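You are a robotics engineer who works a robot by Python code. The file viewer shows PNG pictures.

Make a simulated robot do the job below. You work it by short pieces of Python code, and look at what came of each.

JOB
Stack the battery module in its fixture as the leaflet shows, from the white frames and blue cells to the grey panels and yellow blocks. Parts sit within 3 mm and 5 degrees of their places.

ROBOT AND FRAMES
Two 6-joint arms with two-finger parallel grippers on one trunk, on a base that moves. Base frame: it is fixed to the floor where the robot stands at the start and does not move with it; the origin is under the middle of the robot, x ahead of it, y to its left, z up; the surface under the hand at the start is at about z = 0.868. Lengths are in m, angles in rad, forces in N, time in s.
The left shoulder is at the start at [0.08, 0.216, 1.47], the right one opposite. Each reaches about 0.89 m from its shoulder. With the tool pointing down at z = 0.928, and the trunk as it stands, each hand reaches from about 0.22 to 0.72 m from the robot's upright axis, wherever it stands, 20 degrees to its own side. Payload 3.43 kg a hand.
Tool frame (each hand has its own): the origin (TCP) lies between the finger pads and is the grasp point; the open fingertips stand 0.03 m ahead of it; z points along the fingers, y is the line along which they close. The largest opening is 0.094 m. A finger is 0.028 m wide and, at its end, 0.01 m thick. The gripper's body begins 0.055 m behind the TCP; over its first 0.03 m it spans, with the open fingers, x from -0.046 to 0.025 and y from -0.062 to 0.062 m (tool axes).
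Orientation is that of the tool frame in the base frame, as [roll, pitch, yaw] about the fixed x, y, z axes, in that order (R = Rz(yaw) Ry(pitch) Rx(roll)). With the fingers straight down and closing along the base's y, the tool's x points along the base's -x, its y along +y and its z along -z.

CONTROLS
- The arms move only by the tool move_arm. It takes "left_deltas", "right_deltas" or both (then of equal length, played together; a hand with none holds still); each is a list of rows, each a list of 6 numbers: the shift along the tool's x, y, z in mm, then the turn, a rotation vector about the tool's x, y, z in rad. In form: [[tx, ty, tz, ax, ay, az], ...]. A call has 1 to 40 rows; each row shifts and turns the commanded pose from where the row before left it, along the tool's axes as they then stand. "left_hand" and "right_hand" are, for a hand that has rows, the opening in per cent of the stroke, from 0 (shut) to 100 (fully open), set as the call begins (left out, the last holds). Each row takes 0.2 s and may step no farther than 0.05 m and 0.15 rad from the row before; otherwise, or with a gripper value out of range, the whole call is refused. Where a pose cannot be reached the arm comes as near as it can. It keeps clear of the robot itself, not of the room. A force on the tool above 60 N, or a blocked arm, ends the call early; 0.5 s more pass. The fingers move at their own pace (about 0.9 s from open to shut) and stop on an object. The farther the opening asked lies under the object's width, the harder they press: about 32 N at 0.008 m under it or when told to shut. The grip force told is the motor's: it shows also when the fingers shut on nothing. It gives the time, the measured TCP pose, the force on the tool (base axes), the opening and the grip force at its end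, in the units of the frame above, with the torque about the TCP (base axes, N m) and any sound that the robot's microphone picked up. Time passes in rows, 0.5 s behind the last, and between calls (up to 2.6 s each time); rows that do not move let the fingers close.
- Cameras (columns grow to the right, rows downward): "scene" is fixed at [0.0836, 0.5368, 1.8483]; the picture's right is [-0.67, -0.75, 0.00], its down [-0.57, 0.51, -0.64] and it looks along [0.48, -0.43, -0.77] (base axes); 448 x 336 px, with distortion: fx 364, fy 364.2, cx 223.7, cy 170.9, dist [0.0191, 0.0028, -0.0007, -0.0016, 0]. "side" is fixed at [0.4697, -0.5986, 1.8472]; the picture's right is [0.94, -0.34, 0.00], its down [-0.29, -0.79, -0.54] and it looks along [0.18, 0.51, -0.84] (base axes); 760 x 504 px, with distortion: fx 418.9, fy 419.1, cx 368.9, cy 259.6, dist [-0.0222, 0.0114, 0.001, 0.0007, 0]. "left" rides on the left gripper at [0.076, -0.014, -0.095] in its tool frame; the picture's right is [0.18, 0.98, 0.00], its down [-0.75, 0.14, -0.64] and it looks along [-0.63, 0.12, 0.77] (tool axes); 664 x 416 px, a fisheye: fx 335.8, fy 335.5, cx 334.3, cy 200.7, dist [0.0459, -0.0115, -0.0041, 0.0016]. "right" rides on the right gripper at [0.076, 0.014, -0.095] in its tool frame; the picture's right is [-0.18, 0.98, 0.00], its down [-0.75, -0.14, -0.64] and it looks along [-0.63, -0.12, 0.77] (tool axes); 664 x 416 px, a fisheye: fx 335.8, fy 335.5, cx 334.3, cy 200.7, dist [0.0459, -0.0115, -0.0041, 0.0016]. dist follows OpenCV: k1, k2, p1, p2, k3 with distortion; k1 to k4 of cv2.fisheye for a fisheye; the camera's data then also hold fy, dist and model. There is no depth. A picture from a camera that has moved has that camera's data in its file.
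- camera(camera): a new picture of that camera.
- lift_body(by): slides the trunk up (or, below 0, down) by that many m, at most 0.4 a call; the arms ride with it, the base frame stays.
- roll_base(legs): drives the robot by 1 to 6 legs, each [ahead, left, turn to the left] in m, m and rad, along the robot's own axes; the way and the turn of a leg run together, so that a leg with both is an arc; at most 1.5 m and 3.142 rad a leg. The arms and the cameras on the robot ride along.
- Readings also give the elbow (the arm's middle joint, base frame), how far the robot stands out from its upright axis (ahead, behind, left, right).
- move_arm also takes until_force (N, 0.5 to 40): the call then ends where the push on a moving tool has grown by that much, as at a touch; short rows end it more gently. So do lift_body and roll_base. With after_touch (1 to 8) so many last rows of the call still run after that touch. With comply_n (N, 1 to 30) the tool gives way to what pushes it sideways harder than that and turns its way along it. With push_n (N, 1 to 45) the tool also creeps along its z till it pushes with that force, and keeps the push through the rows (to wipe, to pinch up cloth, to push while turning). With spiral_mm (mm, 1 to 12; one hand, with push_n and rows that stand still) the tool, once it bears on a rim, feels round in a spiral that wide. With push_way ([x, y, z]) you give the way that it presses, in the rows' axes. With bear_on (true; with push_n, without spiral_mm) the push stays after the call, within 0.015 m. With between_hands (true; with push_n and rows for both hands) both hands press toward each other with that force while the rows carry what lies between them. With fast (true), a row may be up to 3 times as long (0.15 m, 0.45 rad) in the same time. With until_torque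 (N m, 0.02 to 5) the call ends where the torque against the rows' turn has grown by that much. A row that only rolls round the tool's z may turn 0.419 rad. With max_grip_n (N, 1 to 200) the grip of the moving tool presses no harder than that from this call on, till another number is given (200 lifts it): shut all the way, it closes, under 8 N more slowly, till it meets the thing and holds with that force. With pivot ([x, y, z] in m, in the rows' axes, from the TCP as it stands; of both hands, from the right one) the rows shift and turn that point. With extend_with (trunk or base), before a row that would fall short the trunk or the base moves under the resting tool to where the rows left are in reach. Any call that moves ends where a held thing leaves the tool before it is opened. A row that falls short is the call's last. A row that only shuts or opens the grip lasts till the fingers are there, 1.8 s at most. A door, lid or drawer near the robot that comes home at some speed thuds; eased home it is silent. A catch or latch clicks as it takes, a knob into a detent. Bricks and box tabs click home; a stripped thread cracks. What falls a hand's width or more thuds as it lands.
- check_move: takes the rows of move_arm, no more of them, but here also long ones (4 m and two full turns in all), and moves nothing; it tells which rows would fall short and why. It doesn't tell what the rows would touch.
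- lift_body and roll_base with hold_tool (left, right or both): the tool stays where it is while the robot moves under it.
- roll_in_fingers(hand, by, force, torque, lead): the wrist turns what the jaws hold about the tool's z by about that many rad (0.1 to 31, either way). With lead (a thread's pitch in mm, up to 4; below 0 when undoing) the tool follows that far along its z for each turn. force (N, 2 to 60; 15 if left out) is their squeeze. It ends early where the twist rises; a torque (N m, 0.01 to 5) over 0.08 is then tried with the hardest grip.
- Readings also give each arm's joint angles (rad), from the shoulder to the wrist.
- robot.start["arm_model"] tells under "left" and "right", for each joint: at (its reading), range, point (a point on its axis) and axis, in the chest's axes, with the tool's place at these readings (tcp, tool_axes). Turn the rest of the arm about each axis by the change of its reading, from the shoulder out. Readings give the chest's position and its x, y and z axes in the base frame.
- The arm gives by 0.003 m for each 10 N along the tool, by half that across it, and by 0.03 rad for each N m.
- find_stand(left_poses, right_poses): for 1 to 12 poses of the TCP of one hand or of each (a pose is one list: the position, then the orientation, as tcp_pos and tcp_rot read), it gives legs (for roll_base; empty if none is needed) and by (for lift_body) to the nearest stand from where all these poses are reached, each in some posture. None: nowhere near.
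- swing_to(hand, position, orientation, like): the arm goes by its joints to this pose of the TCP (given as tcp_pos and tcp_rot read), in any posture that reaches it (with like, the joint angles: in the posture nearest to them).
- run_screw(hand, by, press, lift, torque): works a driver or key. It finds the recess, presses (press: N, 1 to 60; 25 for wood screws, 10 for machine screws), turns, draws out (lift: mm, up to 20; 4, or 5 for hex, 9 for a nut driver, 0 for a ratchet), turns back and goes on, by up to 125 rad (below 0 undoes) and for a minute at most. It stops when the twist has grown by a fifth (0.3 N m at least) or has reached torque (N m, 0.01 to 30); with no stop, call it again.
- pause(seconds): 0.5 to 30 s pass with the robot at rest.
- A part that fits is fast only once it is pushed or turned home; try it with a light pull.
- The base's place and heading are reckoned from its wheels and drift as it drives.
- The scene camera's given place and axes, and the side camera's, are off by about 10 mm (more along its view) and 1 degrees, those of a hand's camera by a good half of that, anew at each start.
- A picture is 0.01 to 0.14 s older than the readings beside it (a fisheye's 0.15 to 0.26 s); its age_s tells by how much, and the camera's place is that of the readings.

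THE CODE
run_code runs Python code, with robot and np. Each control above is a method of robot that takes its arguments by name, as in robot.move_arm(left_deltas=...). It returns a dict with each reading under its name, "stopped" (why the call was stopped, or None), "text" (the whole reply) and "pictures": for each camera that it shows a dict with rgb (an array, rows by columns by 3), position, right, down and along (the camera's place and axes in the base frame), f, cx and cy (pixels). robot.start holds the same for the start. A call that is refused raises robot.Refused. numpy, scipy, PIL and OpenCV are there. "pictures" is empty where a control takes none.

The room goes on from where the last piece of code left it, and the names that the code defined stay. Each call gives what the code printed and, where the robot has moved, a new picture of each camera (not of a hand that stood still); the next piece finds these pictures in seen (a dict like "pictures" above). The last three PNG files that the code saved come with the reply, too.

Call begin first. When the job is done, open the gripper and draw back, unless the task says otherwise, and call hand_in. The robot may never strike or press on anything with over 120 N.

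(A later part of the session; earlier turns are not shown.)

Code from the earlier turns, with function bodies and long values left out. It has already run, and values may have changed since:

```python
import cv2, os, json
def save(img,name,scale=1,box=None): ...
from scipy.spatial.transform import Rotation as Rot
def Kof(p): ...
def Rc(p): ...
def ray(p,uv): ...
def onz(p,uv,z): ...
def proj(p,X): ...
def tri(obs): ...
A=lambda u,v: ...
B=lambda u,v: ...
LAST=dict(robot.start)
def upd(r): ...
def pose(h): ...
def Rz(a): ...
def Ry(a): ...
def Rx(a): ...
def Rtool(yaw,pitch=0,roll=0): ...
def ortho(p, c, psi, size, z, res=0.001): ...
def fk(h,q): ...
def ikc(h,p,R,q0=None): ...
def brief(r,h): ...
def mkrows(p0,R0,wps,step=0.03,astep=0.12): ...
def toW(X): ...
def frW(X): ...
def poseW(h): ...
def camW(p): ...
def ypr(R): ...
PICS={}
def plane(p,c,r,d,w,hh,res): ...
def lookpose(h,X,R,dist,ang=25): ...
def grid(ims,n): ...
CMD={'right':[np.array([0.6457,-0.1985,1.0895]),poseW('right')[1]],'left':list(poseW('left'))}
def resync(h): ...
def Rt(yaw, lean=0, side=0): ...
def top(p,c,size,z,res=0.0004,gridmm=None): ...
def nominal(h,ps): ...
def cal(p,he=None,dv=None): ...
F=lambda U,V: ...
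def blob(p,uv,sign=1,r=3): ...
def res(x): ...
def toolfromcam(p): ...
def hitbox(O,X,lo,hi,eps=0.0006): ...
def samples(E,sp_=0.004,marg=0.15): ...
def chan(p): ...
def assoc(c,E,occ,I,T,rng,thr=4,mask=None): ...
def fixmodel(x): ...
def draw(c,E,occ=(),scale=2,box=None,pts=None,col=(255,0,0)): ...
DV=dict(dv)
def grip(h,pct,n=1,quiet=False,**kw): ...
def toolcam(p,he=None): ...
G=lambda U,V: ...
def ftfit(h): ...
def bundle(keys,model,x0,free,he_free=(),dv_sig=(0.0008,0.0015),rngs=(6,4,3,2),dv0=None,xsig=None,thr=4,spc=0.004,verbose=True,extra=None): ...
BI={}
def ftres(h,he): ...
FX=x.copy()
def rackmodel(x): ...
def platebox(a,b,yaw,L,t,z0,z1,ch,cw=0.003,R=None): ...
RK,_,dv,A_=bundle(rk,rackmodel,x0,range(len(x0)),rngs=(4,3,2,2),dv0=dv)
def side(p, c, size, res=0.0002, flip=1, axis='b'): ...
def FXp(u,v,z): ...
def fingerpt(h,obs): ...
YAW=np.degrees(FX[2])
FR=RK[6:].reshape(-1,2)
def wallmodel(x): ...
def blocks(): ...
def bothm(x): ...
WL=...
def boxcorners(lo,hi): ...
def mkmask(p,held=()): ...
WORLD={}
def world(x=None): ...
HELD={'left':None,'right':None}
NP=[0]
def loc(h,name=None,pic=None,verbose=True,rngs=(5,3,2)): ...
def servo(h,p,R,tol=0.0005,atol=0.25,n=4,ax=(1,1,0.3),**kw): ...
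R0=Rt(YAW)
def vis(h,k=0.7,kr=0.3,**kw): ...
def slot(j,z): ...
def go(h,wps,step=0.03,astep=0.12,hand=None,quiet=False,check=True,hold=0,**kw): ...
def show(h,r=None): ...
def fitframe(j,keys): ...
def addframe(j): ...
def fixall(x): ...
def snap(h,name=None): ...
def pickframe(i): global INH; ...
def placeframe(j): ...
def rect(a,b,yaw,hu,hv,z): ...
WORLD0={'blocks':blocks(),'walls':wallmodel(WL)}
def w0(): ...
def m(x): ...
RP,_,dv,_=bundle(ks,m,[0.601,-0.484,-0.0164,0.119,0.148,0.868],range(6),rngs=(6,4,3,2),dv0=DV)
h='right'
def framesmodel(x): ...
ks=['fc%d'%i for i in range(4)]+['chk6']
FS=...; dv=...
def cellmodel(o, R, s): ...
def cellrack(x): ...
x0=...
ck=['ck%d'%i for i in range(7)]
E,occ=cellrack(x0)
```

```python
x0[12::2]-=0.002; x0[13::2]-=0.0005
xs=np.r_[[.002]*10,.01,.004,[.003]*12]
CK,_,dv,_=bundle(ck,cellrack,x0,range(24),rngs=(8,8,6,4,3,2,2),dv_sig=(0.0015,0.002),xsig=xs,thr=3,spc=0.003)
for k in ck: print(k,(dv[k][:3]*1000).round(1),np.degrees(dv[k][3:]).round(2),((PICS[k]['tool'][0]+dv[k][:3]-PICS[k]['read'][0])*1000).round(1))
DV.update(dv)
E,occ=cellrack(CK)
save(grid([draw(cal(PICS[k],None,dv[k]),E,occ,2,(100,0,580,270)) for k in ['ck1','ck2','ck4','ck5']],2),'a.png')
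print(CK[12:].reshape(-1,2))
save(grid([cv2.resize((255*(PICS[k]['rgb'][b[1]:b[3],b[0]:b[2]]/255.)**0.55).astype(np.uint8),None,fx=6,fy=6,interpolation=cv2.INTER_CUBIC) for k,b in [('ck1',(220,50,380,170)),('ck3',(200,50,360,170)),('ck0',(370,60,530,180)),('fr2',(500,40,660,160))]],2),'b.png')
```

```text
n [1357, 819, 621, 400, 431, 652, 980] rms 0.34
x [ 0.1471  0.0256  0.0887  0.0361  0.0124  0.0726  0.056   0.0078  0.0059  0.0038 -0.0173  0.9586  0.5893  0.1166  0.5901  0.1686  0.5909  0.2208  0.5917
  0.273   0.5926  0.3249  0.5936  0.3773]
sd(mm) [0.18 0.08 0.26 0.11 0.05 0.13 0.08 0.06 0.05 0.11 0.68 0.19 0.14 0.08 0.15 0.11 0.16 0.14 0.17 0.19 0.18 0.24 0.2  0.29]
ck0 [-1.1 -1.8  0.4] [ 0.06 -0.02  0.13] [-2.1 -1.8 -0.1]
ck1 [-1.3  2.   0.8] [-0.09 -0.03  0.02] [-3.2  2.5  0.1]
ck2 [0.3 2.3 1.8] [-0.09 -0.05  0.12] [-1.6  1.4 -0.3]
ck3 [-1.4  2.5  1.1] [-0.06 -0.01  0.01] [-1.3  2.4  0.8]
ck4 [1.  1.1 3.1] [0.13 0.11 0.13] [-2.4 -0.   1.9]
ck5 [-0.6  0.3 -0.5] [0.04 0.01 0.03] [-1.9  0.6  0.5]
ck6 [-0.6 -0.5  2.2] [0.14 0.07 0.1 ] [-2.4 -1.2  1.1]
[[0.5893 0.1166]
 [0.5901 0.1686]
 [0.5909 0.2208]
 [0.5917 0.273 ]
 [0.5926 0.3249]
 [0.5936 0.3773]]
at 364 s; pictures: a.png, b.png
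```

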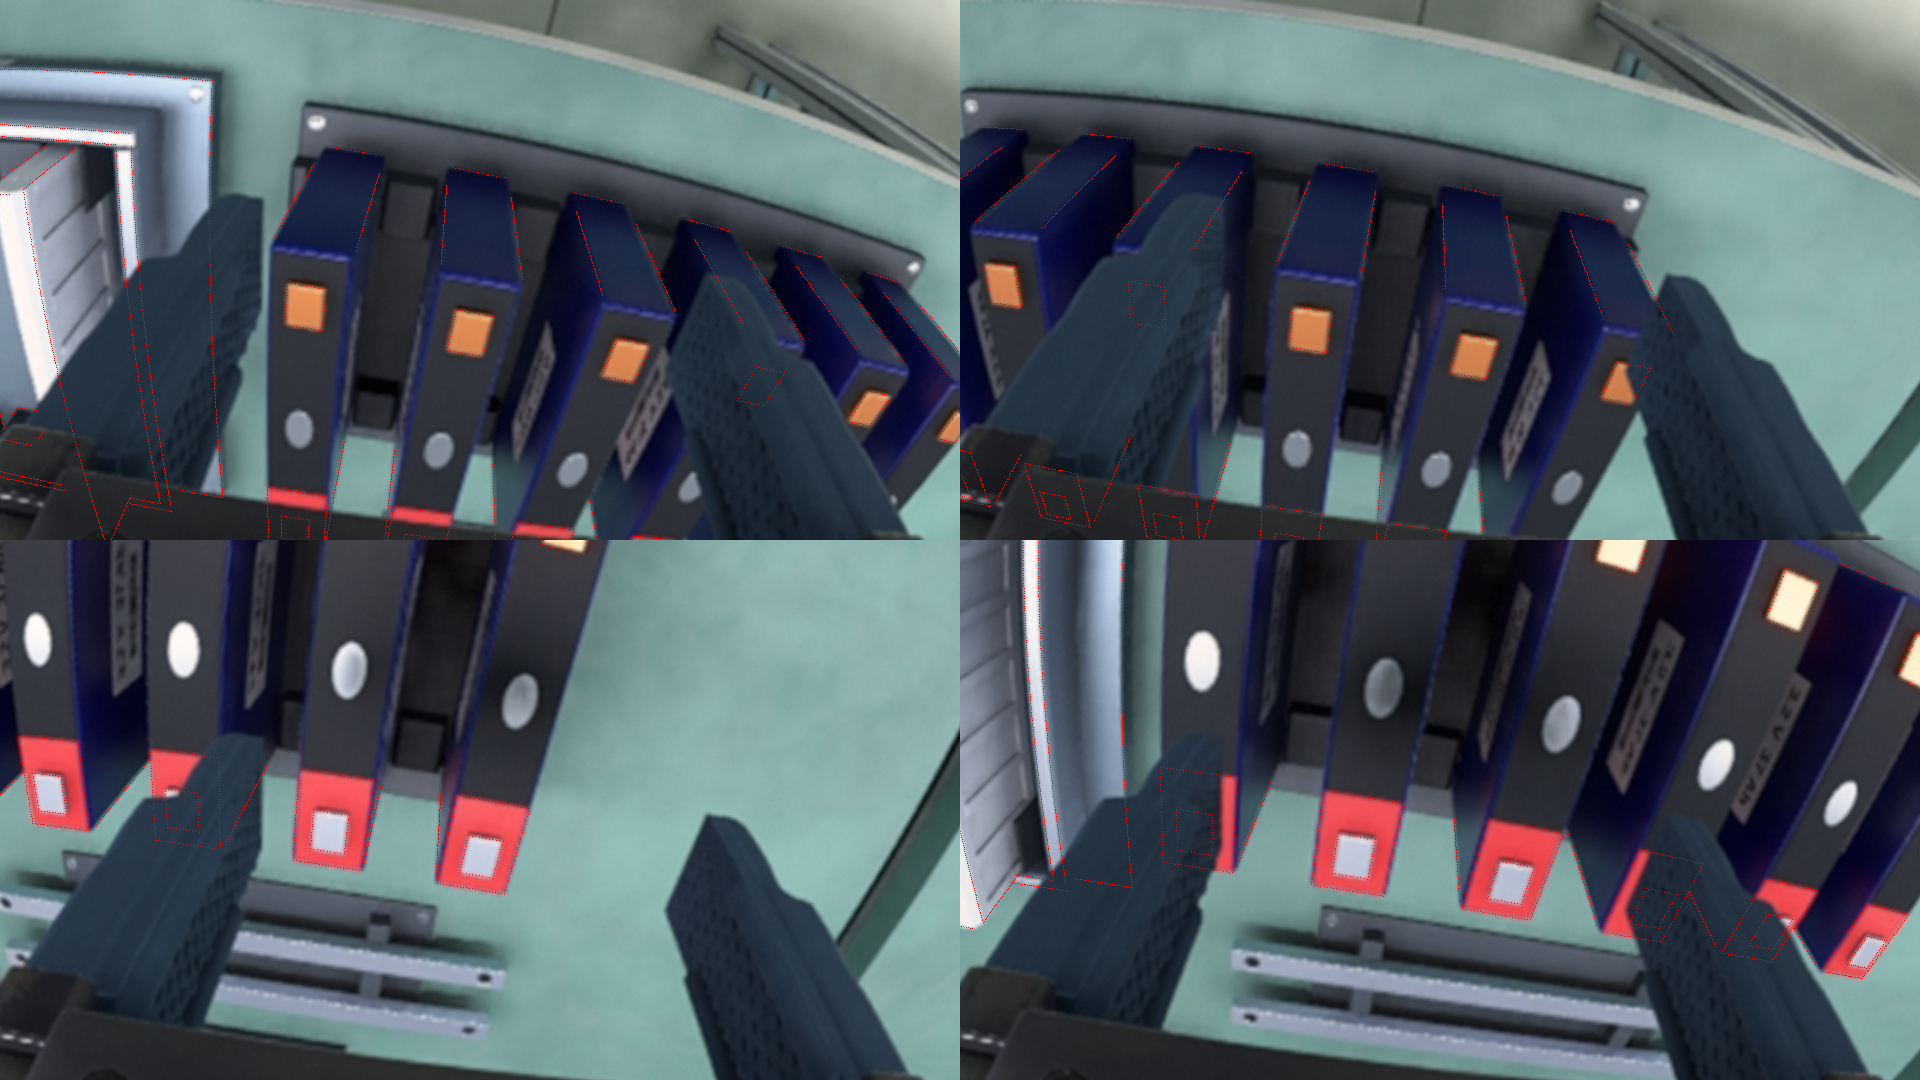

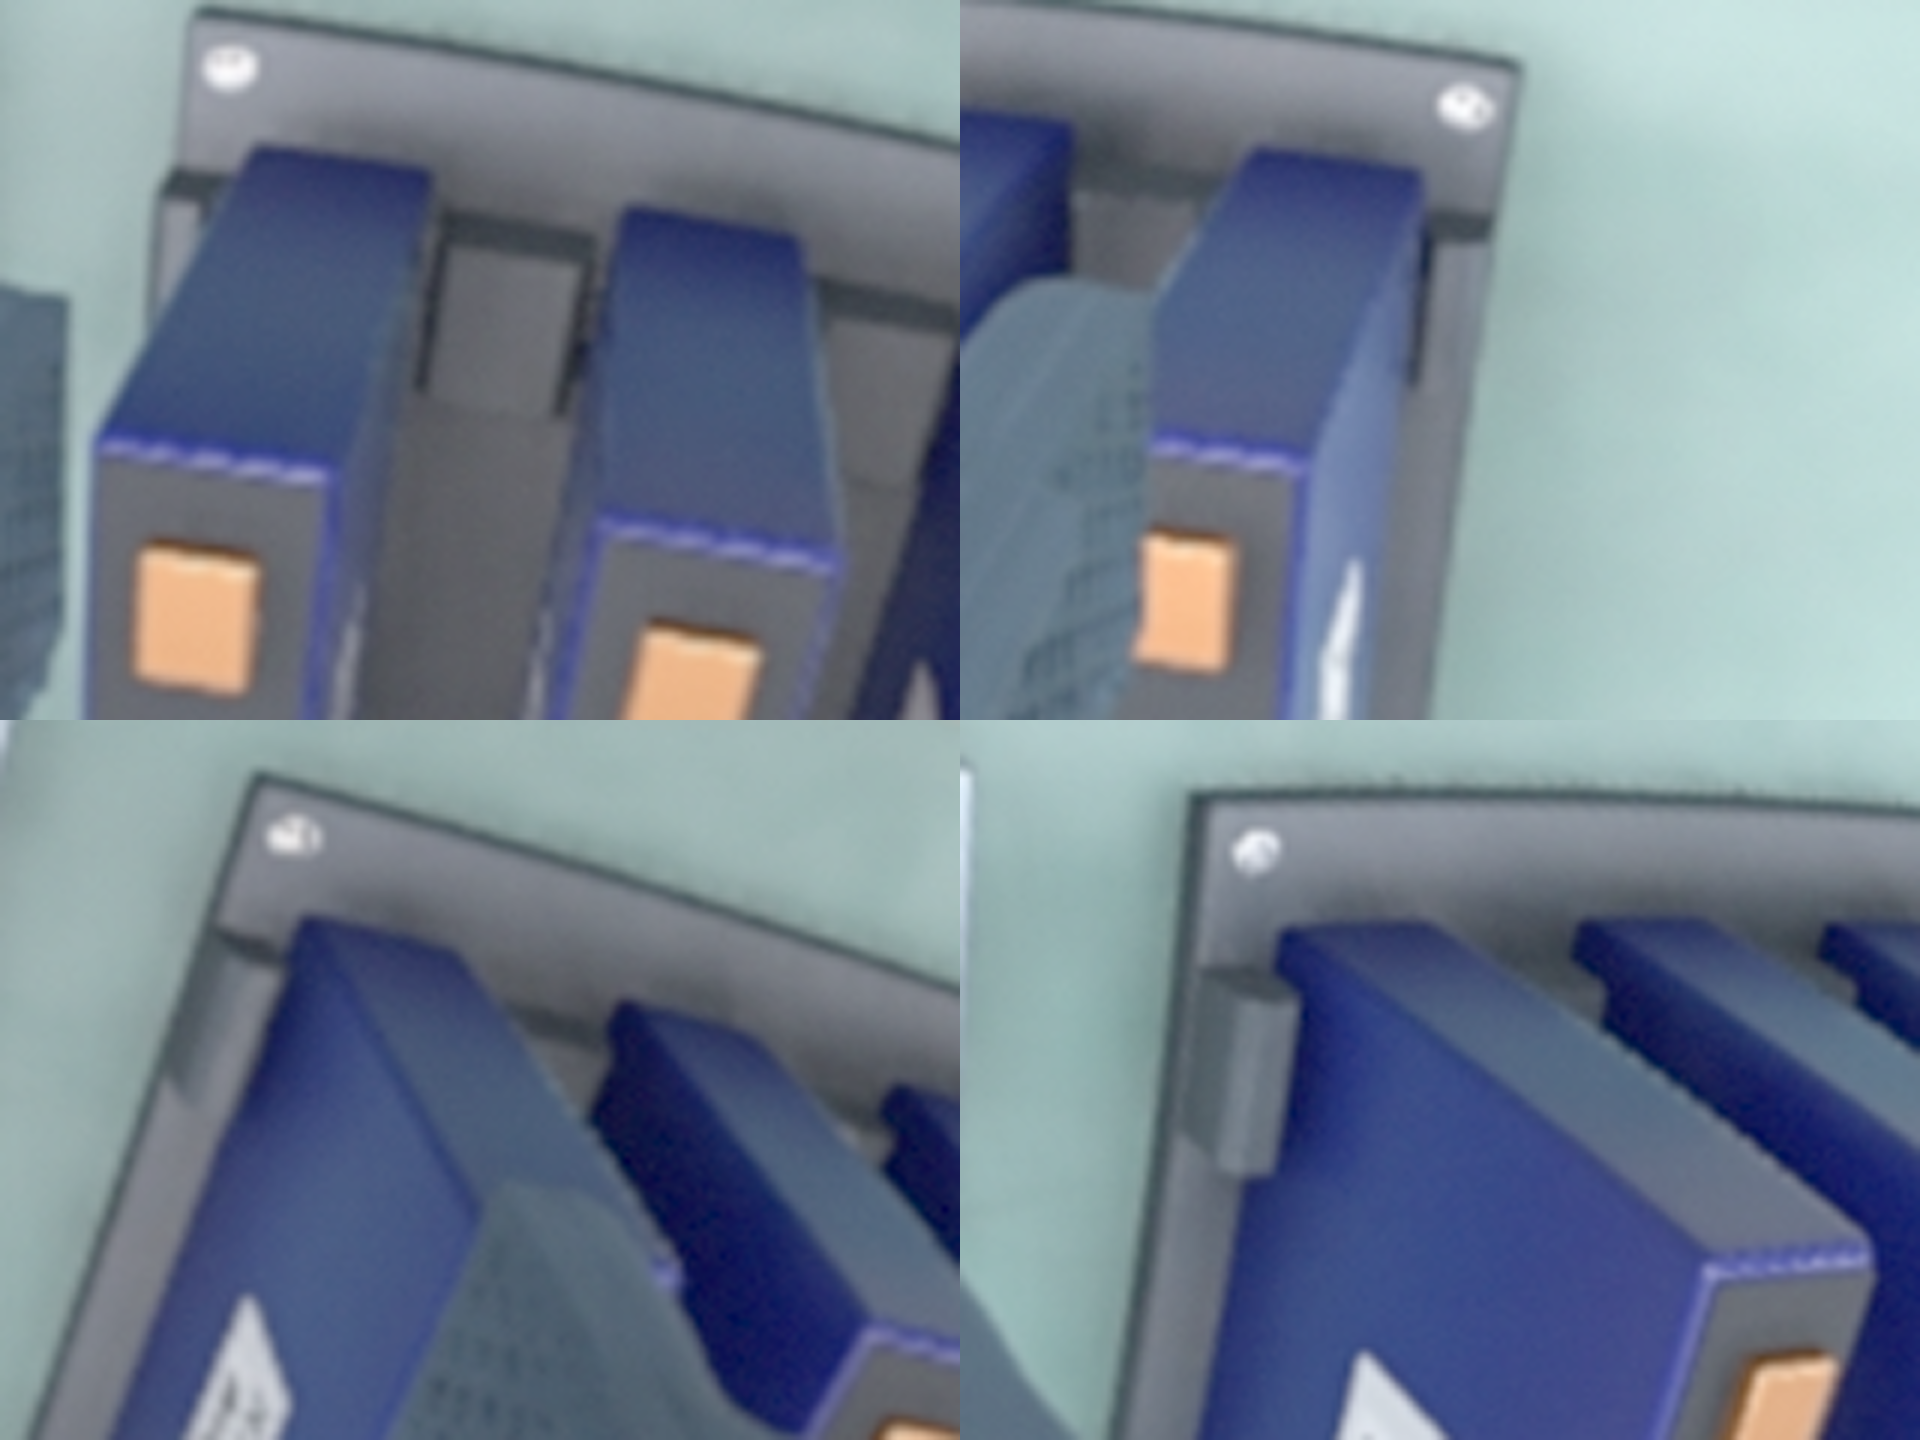

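```python
CS=CK[:10].copy(); CS[0]=0.1476; CS[1]=0.0262; CS[2]=0.0905
CP=CK[12:].reshape(-1,2); CZ=CK[11]; CY=CK[10]
for i in range(6): WORLD['cell%d'%i]=cellmodel(np.array([*CP[i],CZ]),Rz(CY),CS)
def loc(h,name=None,pic=None,verbose=True,rngs=(7,5,3,2)):
    NP[0]+=1; name=name or 'L%d'%NP[0]
    p=snap(h,name)
    if HELD[h] is not None:
        tp,tR=p['tool']; p['occ']=[(tp,tR,np.array(lo)-0.002,np.array(hi)+0.002) for lo,hi in HELD[h]]
    _,_,dv,A_=bundle([name],world,np.zeros(1),[],rngs=rngs,verbose=False,dv_sig=(0.0015,0.0015),spc=0.003)
    d=dv[name]; DV[name]=d; tp=p['tool'][0]+d[:3]; tR=Rot.from_rotvec(d[3:]).as_matrix()@p['tool'][1]; p['true']=(tp,tR); BI['last']=name
    if verbose: print(f"  loc {name} n={BI['n'][0]} rms={BI['rms']:.2f} pos={tp} ypr={np.degrees(ypr(tR)).round(2)} dcam={(d[:3]*1000).round(1)} -cmd={((tp-CMD[h][0])*1000).round(1)} sd={(BI['sd'][:3]*1000).round(2)}")
    if pic:
        E,occ=world(); save(draw(cal(p,None,d),E,occ+p.get('occ',[]),2,(0,0,664,300),A_[name][1]),pic)
    return tp,tR
def inhand(h,name,model,o,R,sig=(.002,.002,.001,.004,.004,.01),pic=None,rngs=(4,3,2)):
    # fit a held part (pose o,R in the tool frame) to a picture
    q=dict(PICS[name]); q['tool']=(np.zeros(3),np.eye(3)); q['occ']=[]; PICS['tmp']=q
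    m=lambda x: model(o+x[:3],Rot.from_rotvec(x[3:]).as_matrix()@R)
    x,_,dv,A_=bundle(['tmp'],m,np.zeros(6),range(6),rngs=rngs,dv_sig=(1e-6,1e-6),xsig=sig,verbose=False,spc=0.0015)
    print('  inhand n',BI['n'][0],'rms %.2f'%BI['rms'],'d mm',(x[:3]*1000).round(2),'deg',np.degrees(x[3:]).round(2))
    if pic: E,occ=m(x); save(draw(cal(q),E,occ,3,(150,0,550,270),A_['tmp'][1]),pic)
    return o+x[:3],Rot.from_rotvec(x[3:]).as_matrix()@R
GD=0.012
def pickcell(i,flip):
    global CO,CR
    h='left'; a,b=CP[i]; R=Rt(YAW+(180 if flip else 0))
    go(h,[((a,b,1.05),R)],hand=41,quiet=True,hold=1); vis(h,verbose=False)
    go(h,[((a,b,1.005),R)],hold=3,quiet=True)
    tp,tR=servo(h,(a,b,1.005),R,tol=0.001,n=2)
    assert abs(tp[1]-b)<0.003
    r=go(h,[((a,b,CZ+GD),R)],step=0.005,until_force=8,hold=2,quiet=True); assert not r['stopped']
    tp,tR=servo(h,(a,b,CZ+GD),R,tol=0.0008,n=3,ax=(1,1,1))
    r=grip(h,0,4); assert 0.023<r['left_finger_gap']<0.028
    tp,tR=loc(h,'cg%d'%i,pic='a.png')
    CO=tR.T@(np.array([a,b,CZ])-tp); CR=tR.T@Rz(CY); print('  in hand',CO,np.degrees(Rot.from_matrix(R.T@Rz(FX[2])@CR.T).as_rotvec()).round(2))
    cm=lambda o,R:cellmodel(o,R,CS)
    inhand(h,'cg%d'%i,cm,CO,CR)
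    del WORLD['cell%d'%i]
    HELD[h]=[((-0.075,-0.0135,CO[2]-0.004),(0.075,0.0135,CO[2]+0.091))]
    p=CMD[h][0]
    r=go(h,[(p+[0,0,0.025],None)],step=0.005,until_force=20,hold=3); assert not r['stopped']
    r=go(h,[((p[0],p[1],1.06),None)],step=0.015,hold=3)
    snap(h,'cl%d'%i); CO,CR=inhand(h,'cl%d'%i,cm,CO,CR,pic='b.png')
vis('left')
go('left',[((0.59,0.2,1.055),R0)],quiet=True)
pickcell(0,False)
```

```text
loc L97 n=575 rms=0.31 pos=[0.5399 0.4044 1.0601] ypr=[0.19 0.35 0.09] dcam=[-1.6  1.4  3.1] -cmd=[ -0.1 -15.6   0.1] sd=[0.16 0.11 0.21]
  servo 0 e=[ 0.5  0.6 -0.1] er=[ 0.13 -0.23  0.31] n=727 rms=0.37 sd=[0.09 0.07 0.06]
  servo 0 e=[-1.5 -2.1  0.1] er=[ 0.08 -0.24  0.27] n=595 rms=0.41 sd=[0.07 0.07 0.06]
  servo 1 e=[ 0.3 -0.9  0. ] er=[ 0.09 -0.17  0.35] n=486 rms=0.42 sd=[0.09 0.07 0.06]
  servo 2 e=[ 0.1 -0.   0.5] er=[-0.2   0.19 -0.15] n=490 rms=0.43 sd=[0.09 0.07 0.06]
t=373.5 l W=[0.5905 0.1158 0.97  ] ypr=[-1.2 -0.  -0.3] F=[0.5 0.8 0.6] T=[-0.   -0.06  0.03] gap=0.0262 gf=32.1 q6,7=[-1.738, -0.051]
  loc cg0 n=512 rms=0.41 pos=[0.5894 0.1167 0.9707] ypr=[-1.01 -0.24 -0.23] dcam=[-0.3 -0.2  2.8] -cmd=[ 0.   0.1 -0.3] sd=[0.09 0.07 0.06]
  in hand [ 0.     -0.0001  0.0121] [0.23 0.24 0.03]
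  inhand n 45 rms 0.33 d mm [-0.01 -0.29  0.07] deg [ 0.01 -0.06 -0.06]
t=375.9 l W=[0.592  0.1154 0.9954] ypr=[-1.3 -0.1 -0.3] F=[ 0.3 -0.1 -7.9] T=[0.   0.01 0.03] gap=0.0262 gf=31.9 q6,7=[-1.815, -0.049]
t=377.6 l W=[0.5921 0.1165 1.0591] ypr=[-1.3 -0.1 -0.3] F=[-0.3 -0.1 -7.7] T=[ 0.    0.02 -0.01] gap=0.0262 gf=31.5 q6,7=[-2.002, -0.051]
  inhand n 46 rms 0.35 d mm [-0.03 -0.26  0.1 ] deg [ 0.01 -0.07 -0.02]
at 378 s; pictures: scene, left, side, a.png, b.png
```

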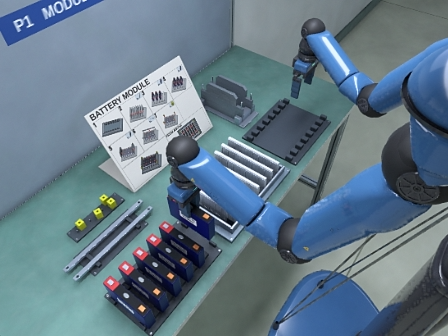

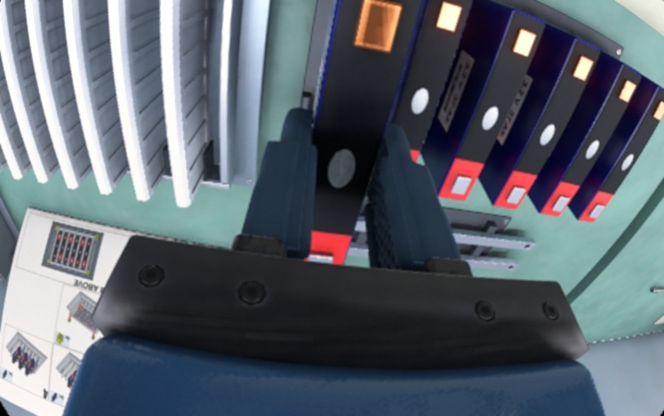

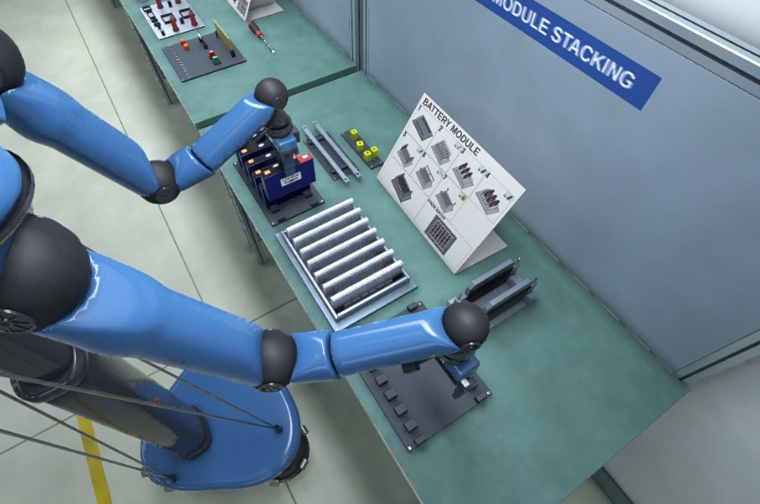

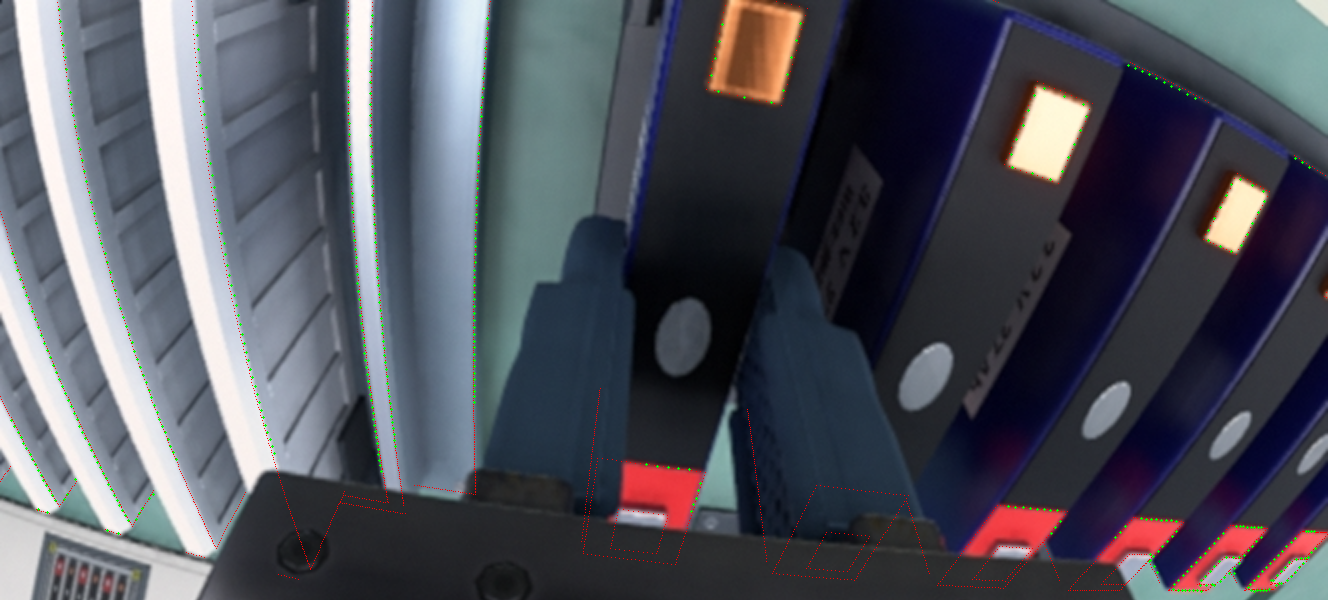

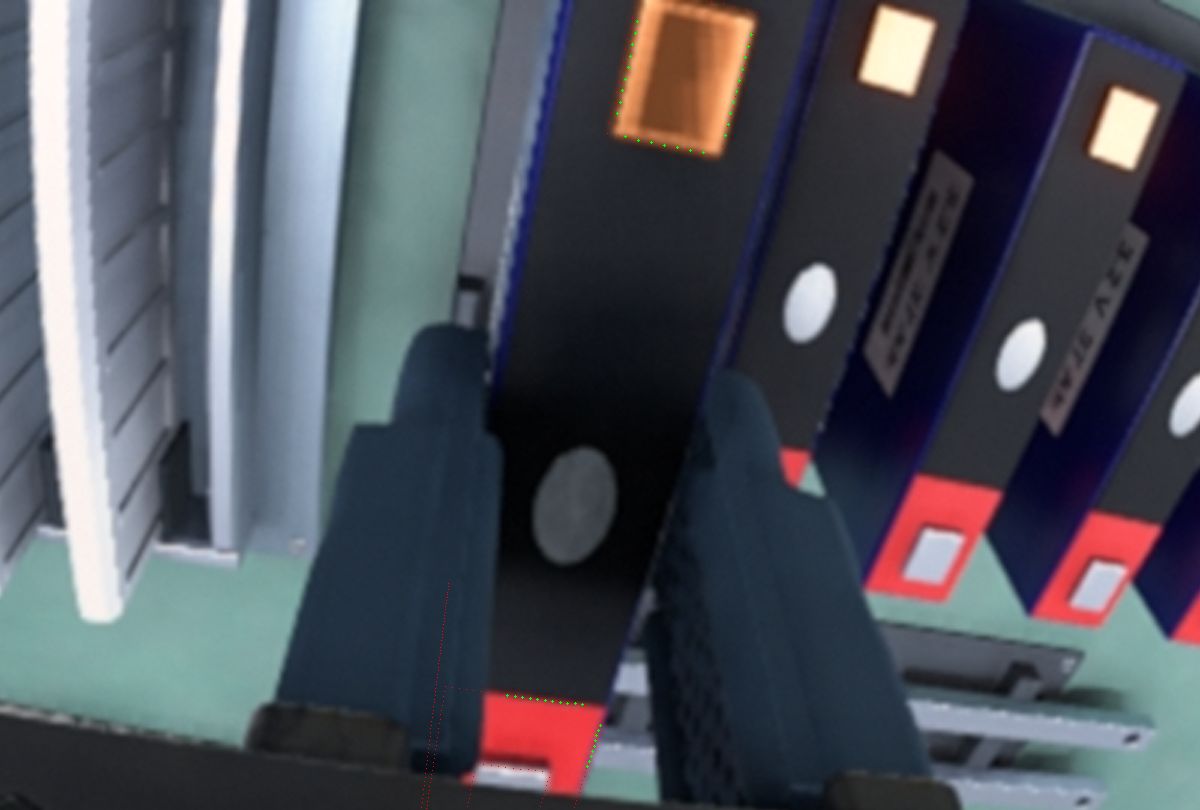

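```python
def cslot(j,z): return FXp(0,(2.5-j)*FX[5],z)
def servopt(h,pin,target,R,tol=0.0005,n=5,ax=(1,1,0.2),atol=0.6,**kw):
    # bring the point pin (tool frame) to target
    target=np.array(target,float)
    for i in range(n+1):
        tp,tR=loc(h,verbose=False,**kw); e=tp+tR@pin-target; er=Rot.from_matrix(tR@R.T).as_rotvec()
        print(f"  pt {i} e={(e*1000).round(1)} er={np.degrees(er).round(2)} n={BI['n'][0]} rms={BI['rms']:.2f} sd={(BI['sd'][:3]*1000).round(2)} F={toW(LAST[h+'_force']).round(1)}")
        big=np.abs(np.degrees(er)).max()>atol
        if (np.abs(e*ax).max()<tol and not big) or i==n: break
        p,Rc_=CMD[h]
        if big:
            CMD[h]=[tp,Rot.from_rotvec(0.6*er).as_matrix()@R]; go(h,[(target-R@pin,R)],hold=3,quiet=True,check=False)
        else:
            k=0.9 if np.abs(e).max()>0.002 else 0.7
            CMD[h]=[target-Rc_@pin+k*e,Rc_]; go(h,[(target-Rc_@pin,None)],hold=3,quiet=True,check=False)
    return tp,tR,e
def down(h,dz,step,F,hold=2,quiet=False,dxy=(0,0)):
    p=CMD[h][0]; return go(h,[(p+[dxy[0],dxy[1],-dz],None)],step=step,until_force=F,hold=hold,quiet=quiet,check=False)
def cellover(j,flip):
    global PIN,RP_
    h='left'; PIN=CO+CR@np.array([0,0,-CS[2]])
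    Rd=Rz(FX[2]+(np.pi if flip else 0))@CR.T
    RP_=Rot.from_rotvec(0.7*Rot.from_matrix(Rd@R0.T).as_rotvec()).as_matrix()@R0
    t=cslot(j,0.98)-RP_@PIN
    vis(h,verbose=False)
    go(h,[(t,RP_)],step=0.02,hold=2,quiet=True); vis(h,verbose=False)
    go(h,[(t,RP_)],hold=2,quiet=True)
    tp,tR=vis(h,verbose=False); e=tp+tR@PIN-cslot(j,0.98); print('  high e',(e*1000).round(1)); assert np.abs(e[:2]).max()<0.004
    go(h,[(cslot(j,0.949)-RP_@PIN,RP_)],step=0.005,hold=3,quiet=True,until_force=8)
    tp,tR,e=servopt(h,PIN,cslot(j,0.949),RP_,tol=0.0007,pic='a.png')
    r=down(h,0.016+e[2],0.002,10); assert not r['stopped']
    r=down(h,0.027,0.004,10); assert not r['stopped']
    return servopt(h,PIN,cslot(j,0.906),RP_,tol=0.0005,ax=(1,0.2,0.2),pic='b.png',atol=1.0)
go('left',[((0.64,0.08,1.075),R0)],step=0.02,quiet=True)
tp,tR,e=cellover(4,False)
```

```text
high e [ 0.1 -0.8 -1. ]
  pt 0 e=[ 0.5 -2.2  0.2] er=[-0.12  0.17 -0.17] n=690 rms=0.29 sd=[0.26 0.11 0.08] F=[ 0.1 -0.7 -7.4]
  pt 1 e=[ 0.4 -0.2  0.2] er=[-0.13  0.1  -0.17] n=656 rms=0.28 sd=[0.26 0.11 0.08] F=[ 0.2 -0.2 -8.1]
t=388.6 l W=[ 0.6174 -0.1853  1.037 ] ypr=[-1.2 -0.5 -0.2] F=[ 0.3  0.1 -7.2] T=[0.   0.02 0.01] gap=0.0262 gf=31.7 q6,7=[-1.763, 0.539]
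t=390.6 l W=[ 0.6177 -0.1863  1.0086] ypr=[-1.2 -0.5 -0.2] F=[-0.9  0.9 -7.5] T=[0.03 0.   0.01] gap=0.0262 gf=31.9 q6,7=[-1.677, 0.539]
  pt 0 e=[ 0.8  0.1 -1. ] er=[-0.09  0.19 -0.1 ] n=558 rms=0.30 sd=[0.23 0.08 0.07] F=[-0.9  0.9 -7.5]
  pt 1 e=[-0.1  0.1 -0.6] er=[-0.11  0.2  -0.1 ] n=560 rms=0.31 sd=[0.23 0.08 0.07] F=[-1.2 -0.2 -7.8]
at 392 s; pictures: scene, left, side, a.png, b.png
```

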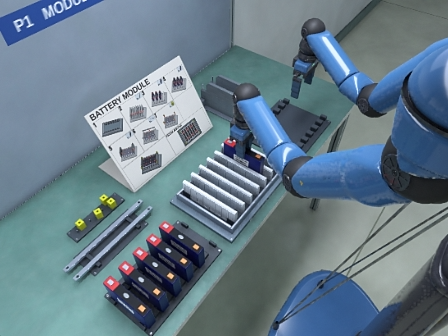

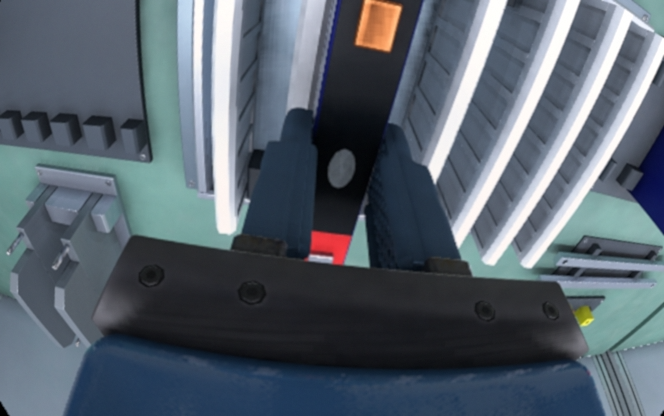

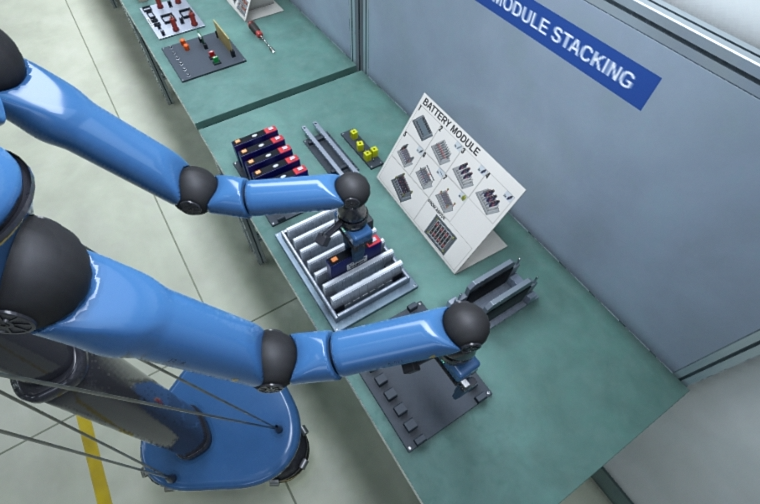

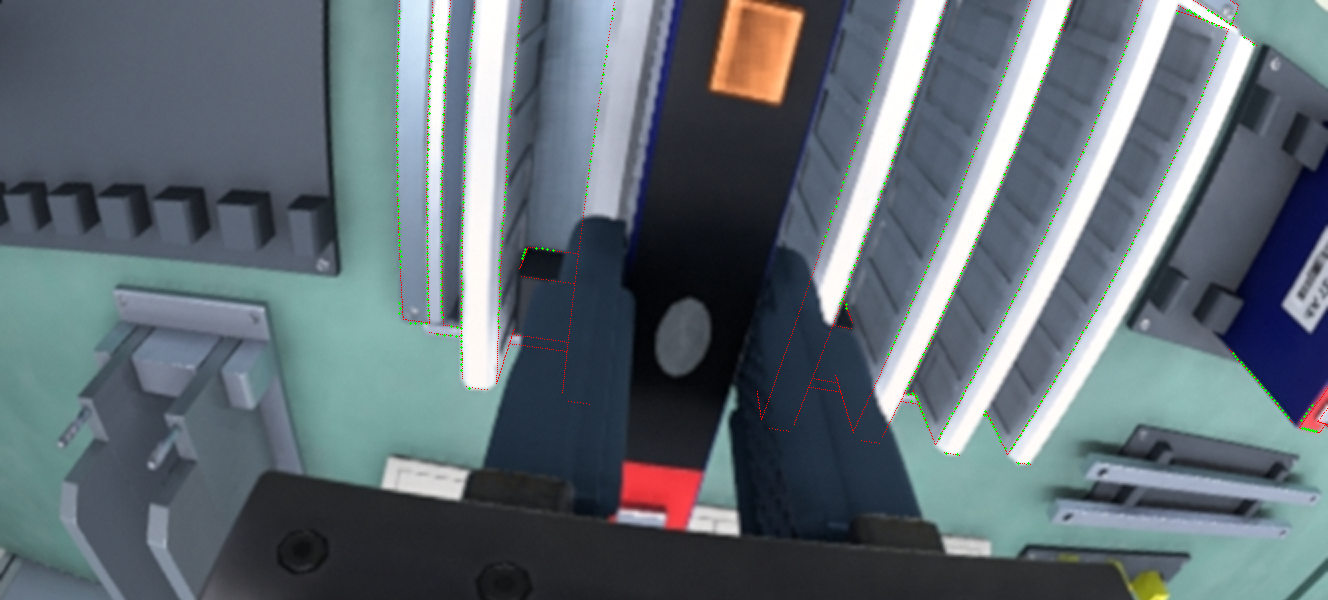

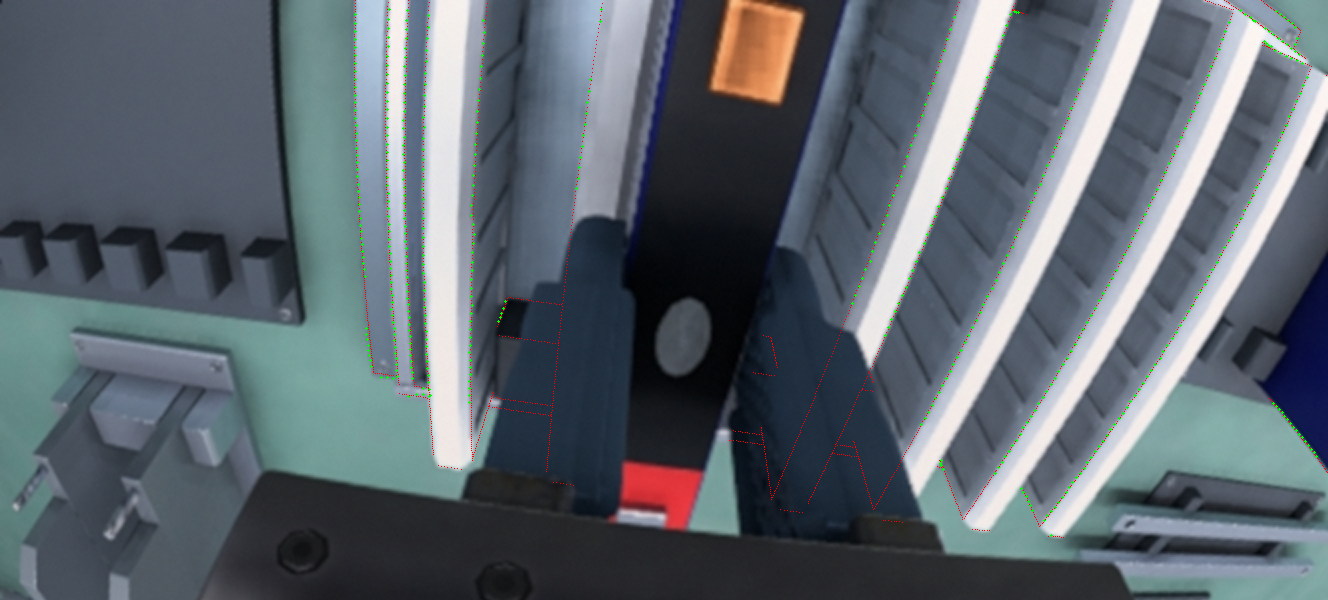

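```python
def cellseat(j,flip,e):
    h='left'
    r=down(h,0.010+e[2],0.001,3.5); 
    if r['stopped']:
        tp,tR=loc(h); print('  bottom',tp+tR@PIN,'target',cslot(j,0)); raise RuntimeError('caught')
    r=down(h,0.016,0.003,8,quiet=True); assert not r['stopped']
    r=down(h,0.013,0.001,9); assert r['stopped']
    tp,tR=loc(h,verbose=False); e=tp+tR@PIN-cslot(j,FX[3]); print('  seat e',(e*1000).round(1)); assert e[2]<0.003
    return tp,tR
tp,tR=cellseat(4,False,e)
```

```text
t=394.1 l W=[ 0.6157 -0.1862  1.0005] ypr=[-1.1 -0.1 -0.1] F=[-1.1 -0.7 -7.7] T=[-0.05 -0.05 -0.02] gap=0.0262 gf=32.0 q6,7=[-1.653, 0.543]
t=399.0 l W=[ 0.6172 -0.1856  0.9766] ypr=[-1.1 -0.1 -0.1] F=[-1.   0.1 -6.1] T=[-0.02  0.05  0.02] gap=0.0262 gf=32.0 q6,7=[-1.571, 0.543] STOP: stopped in row 13 (left hand): touch
  seat e [ 0.5  0.4 -0.4]
at 399 s; pictures: scene, left, side
```

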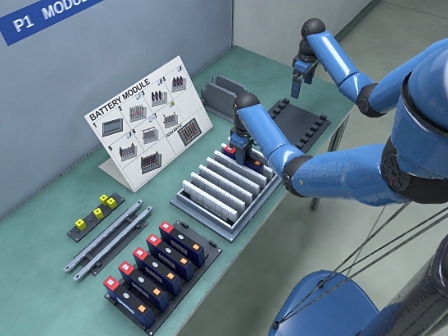

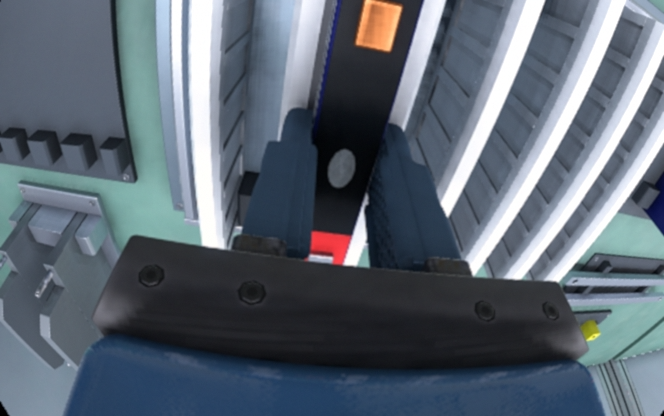

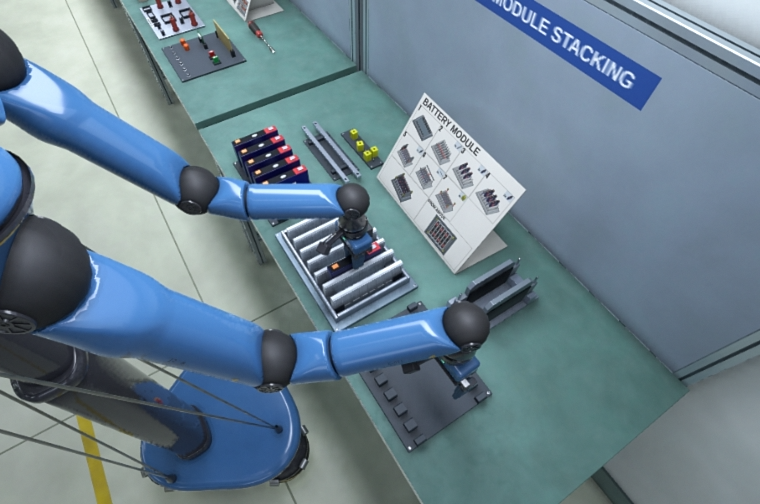

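```python
CPOSE={}
def cellrelease(j,flip):
    h='left'
    grip(h,33,3); HELD[h]=None
    r=down(h,-0.024,0.004,6,hold=0,quiet=True); assert not r['stopped']
    p=CMD[h][0]; go(h,[((p[0],p[1],1.05),R0)],quiet=True,hold=3)
    o=cslot(j,FX[3]+CS[2]); R=Rz(FX[2]+(np.pi if flip else 0))
    WORLD['c%d'%j]=(np.zeros((0,2,3)),cellmodel(o,R,CS)[1])
    loc(h,'cc%d'%j,verbose=False); del WORLD['c%d'%j]
    def m(x):
        E,occ=world(); e,oc=cellmodel(o+x[:3],Rz(x[3])@R,CS); return np.concatenate([E,e]),occ+oc
    x,_,dv,_=bundle(['cc%d'%j],m,np.zeros(4),range(4),rngs=(5,3,2),dv0=DV,dv_sig=(0.0015,0.0015),xsig=[.002,.002,.002,.01],verbose=False,spc=0.002)
    print('  cell',j,'off mm',(x[:3]*1000).round(1),'yaw',np.degrees(x[3]).round(2),'sd',(BI['sd'][:3]*1000).round(2)); CPOSE[j]=(o+x[:3],Rz(x[3])@R)
    WORLD['c%d'%j]=cellmodel(*CPOSE[j],CS)
cellrelease(4,False)
pickcell(1,False)
go('left',[((0.64,0.10,1.075),R0)],step=0.02,quiet=True)
tp,tR,e=cellover(2,False)
cellseat(2,False,e); cellrelease(2,False)
```

```text
t=400.1 l W=[ 0.6154 -0.1862  0.9765] ypr=[-1.1 -0.1 -0.1] F=[ 0.2  0.1 -1.1] T=[ 0.01 -0.    0.01] gap=0.0314 gf=0.0 q6,7=[-1.569, 0.545]
  cell 4 off mm [0.  0.4 0. ] yaw 0.13 sd [0.29 0.15 0.4 ]
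  servo 0 e=[ 2.2 -0.2 -0.4] er=[ 0.06  0.2  -0.06] n=658 rms=0.39 sd=[0.1  0.08 0.06]
  servo 1 e=[-0.3 -0.5  0.6] er=[ 0.07  0.14 -0.04] n=668 rms=0.38 sd=[0.09 0.08 0.06]
  servo 0 e=[-1.8 -0.6  0.3] er=[-0.01  0.12 -0.05] n=524 rms=0.42 sd=[0.07 0.07 0.06]
  servo 1 e=[-0.1 -0.1  0.7] er=[-0.12 -0.51 -0.05] n=440 rms=0.42 sd=[0.11 0.07 0.06]
  servo 2 e=[-0.4  0.6 -0.1] er=[-0.13 -0.51 -0.06] n=439 rms=0.43 sd=[0.1  0.07 0.06]
  servo 3 e=[-0.1 -0.2 -0.9] er=[ 0.01  0.2  -0.08] n=422 rms=0.42 sd=[0.11 0.07 0.06]
t=415.1 l W=[0.5926 0.1669 0.971 ] ypr=[-1.1 -0.1 -0.1] F=[ 0.2  0.8 -0.8] T=[-0.   -0.1  -0.01] gap=0.0263 gf=32.3 q6,7=[-1.733, -0.166]
  loc cg1 n=435 rms=0.40 pos=[0.5903 0.1689 0.9708] ypr=[-0.99 -0.19 -0.08] dcam=[-0.7  1.5  0.9] -cmd=[0.3 0.4 0.8] sd=[0.11 0.08 0.06]
  in hand [ 0.0002 -0.0002  0.0122] [0.08 0.19 0.  ]
  inhand n 46 rms 0.35 d mm [ 0.13 -0.1  -0.12] deg [ 0.01 -0.08 -0.01]
t=417.7 l W=[0.5916 0.1672 0.9945] ypr=[-1.1 -0.2 -0.1] F=[ 0.7  0.1 -7.4] T=[-0.04 -0.    0.02] gap=0.0263 gf=32.2 q6,7=[-1.813, -0.166]
t=419.4 l W=[0.5894 0.1684 1.0625] ypr=[-1.1 -0.2 -0.1] F=[ 0.3  0.3 -8. ] T=[-0.02 -0.02 -0.02] gap=0.0263 gf=32.7 q6,7=[-2.009, -0.168]
  inhand n 46 rms 0.35 d mm [ 0.1  -0.1  -0.08] deg [ 0.01 -0.08  0.  ]
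  high e [ 1.1 -0.2  0.7]
  pt 0 e=[ 0.4 -0.3 -0.8] er=[ 0.07  0.08 -0.02] n=779 rms=0.39 sd=[0.17 0.1  0.07] F=[-0.1 -0.6 -8.9]
t=429.0 l W=[ 0.6178 -0.1047  1.0375] ypr=[-1.1 -0.2  0. ] F=[-0.3  0.9 -7.9] T=[0.   0.   0.02] gap=0.0263 gf=31.9 q6,7=[-1.84, 0.405]
t=431.0 l W=[ 0.616  -0.1037  1.0095] ypr=[-1.1 -0.2 -0.1] F=[-0.3 -0.6 -7.2] T=[0.   0.02 0.  ] gap=0.0263 gf=32.0 q6,7=[-1.761, 0.403]
  pt 0 e=[-0.6  0.1 -0.4] er=[ 0.08  0.07 -0.03] n=390 rms=0.32 sd=[0.14 0.1  0.07] F=[-0.3 -0.6 -7.2]
  pt 1 e=[0.5 0.  0.7] er=[ 0.06  0.04 -0.03] n=389 rms=0.32 sd=[0.15 0.11 0.07] F=[-0.2 -0.2 -7.9]
  pt 2 e=[-0.5  0.4  0.3] er=[ 0.08  0.02 -0.02] n=386 rms=0.33 sd=[0.14 0.11 0.07] F=[-0.8  0.2 -7.7]
t=435.6 l W=[ 0.6171 -0.1049  0.9992] ypr=[-1.1 -0.2  0. ] F=[ 0.9  1.4 -7.6] T=[ 0.06 -0.02  0.01] gap=0.0263 gf=32.1 q6,7=[-1.731, 0.407]
t=440.2 l W=[ 0.6169 -0.1044  0.9766] ypr=[-0.9 -0.2 -0. ] F=[ 0.2  0.3 -6.7] T=[ 0.04 -0.17  0.07] gap=0.0263 gf=31.8 q6,7=[-1.66, 0.408] STOP: stopped in row 11 (left hand): touch
  seat e [-1.2 -1.  -0.4]
t=441.8 l W=[ 0.6174 -0.1043  0.9761] ypr=[-0.9 -0.2 -0. ] F=[ 0.1 -0.6  0.7] T=[ 0.01  0.02 -0.02] gap=0.0312 gf=0.1 q6,7=[-1.656, 0.407]
  cell 2 off mm [-1.1 -0.9 -0.4] yaw 0.11 sd [0.24 0.17 0.39]
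at 444 s; pictures: scene, left, side, a.png, b.png
```

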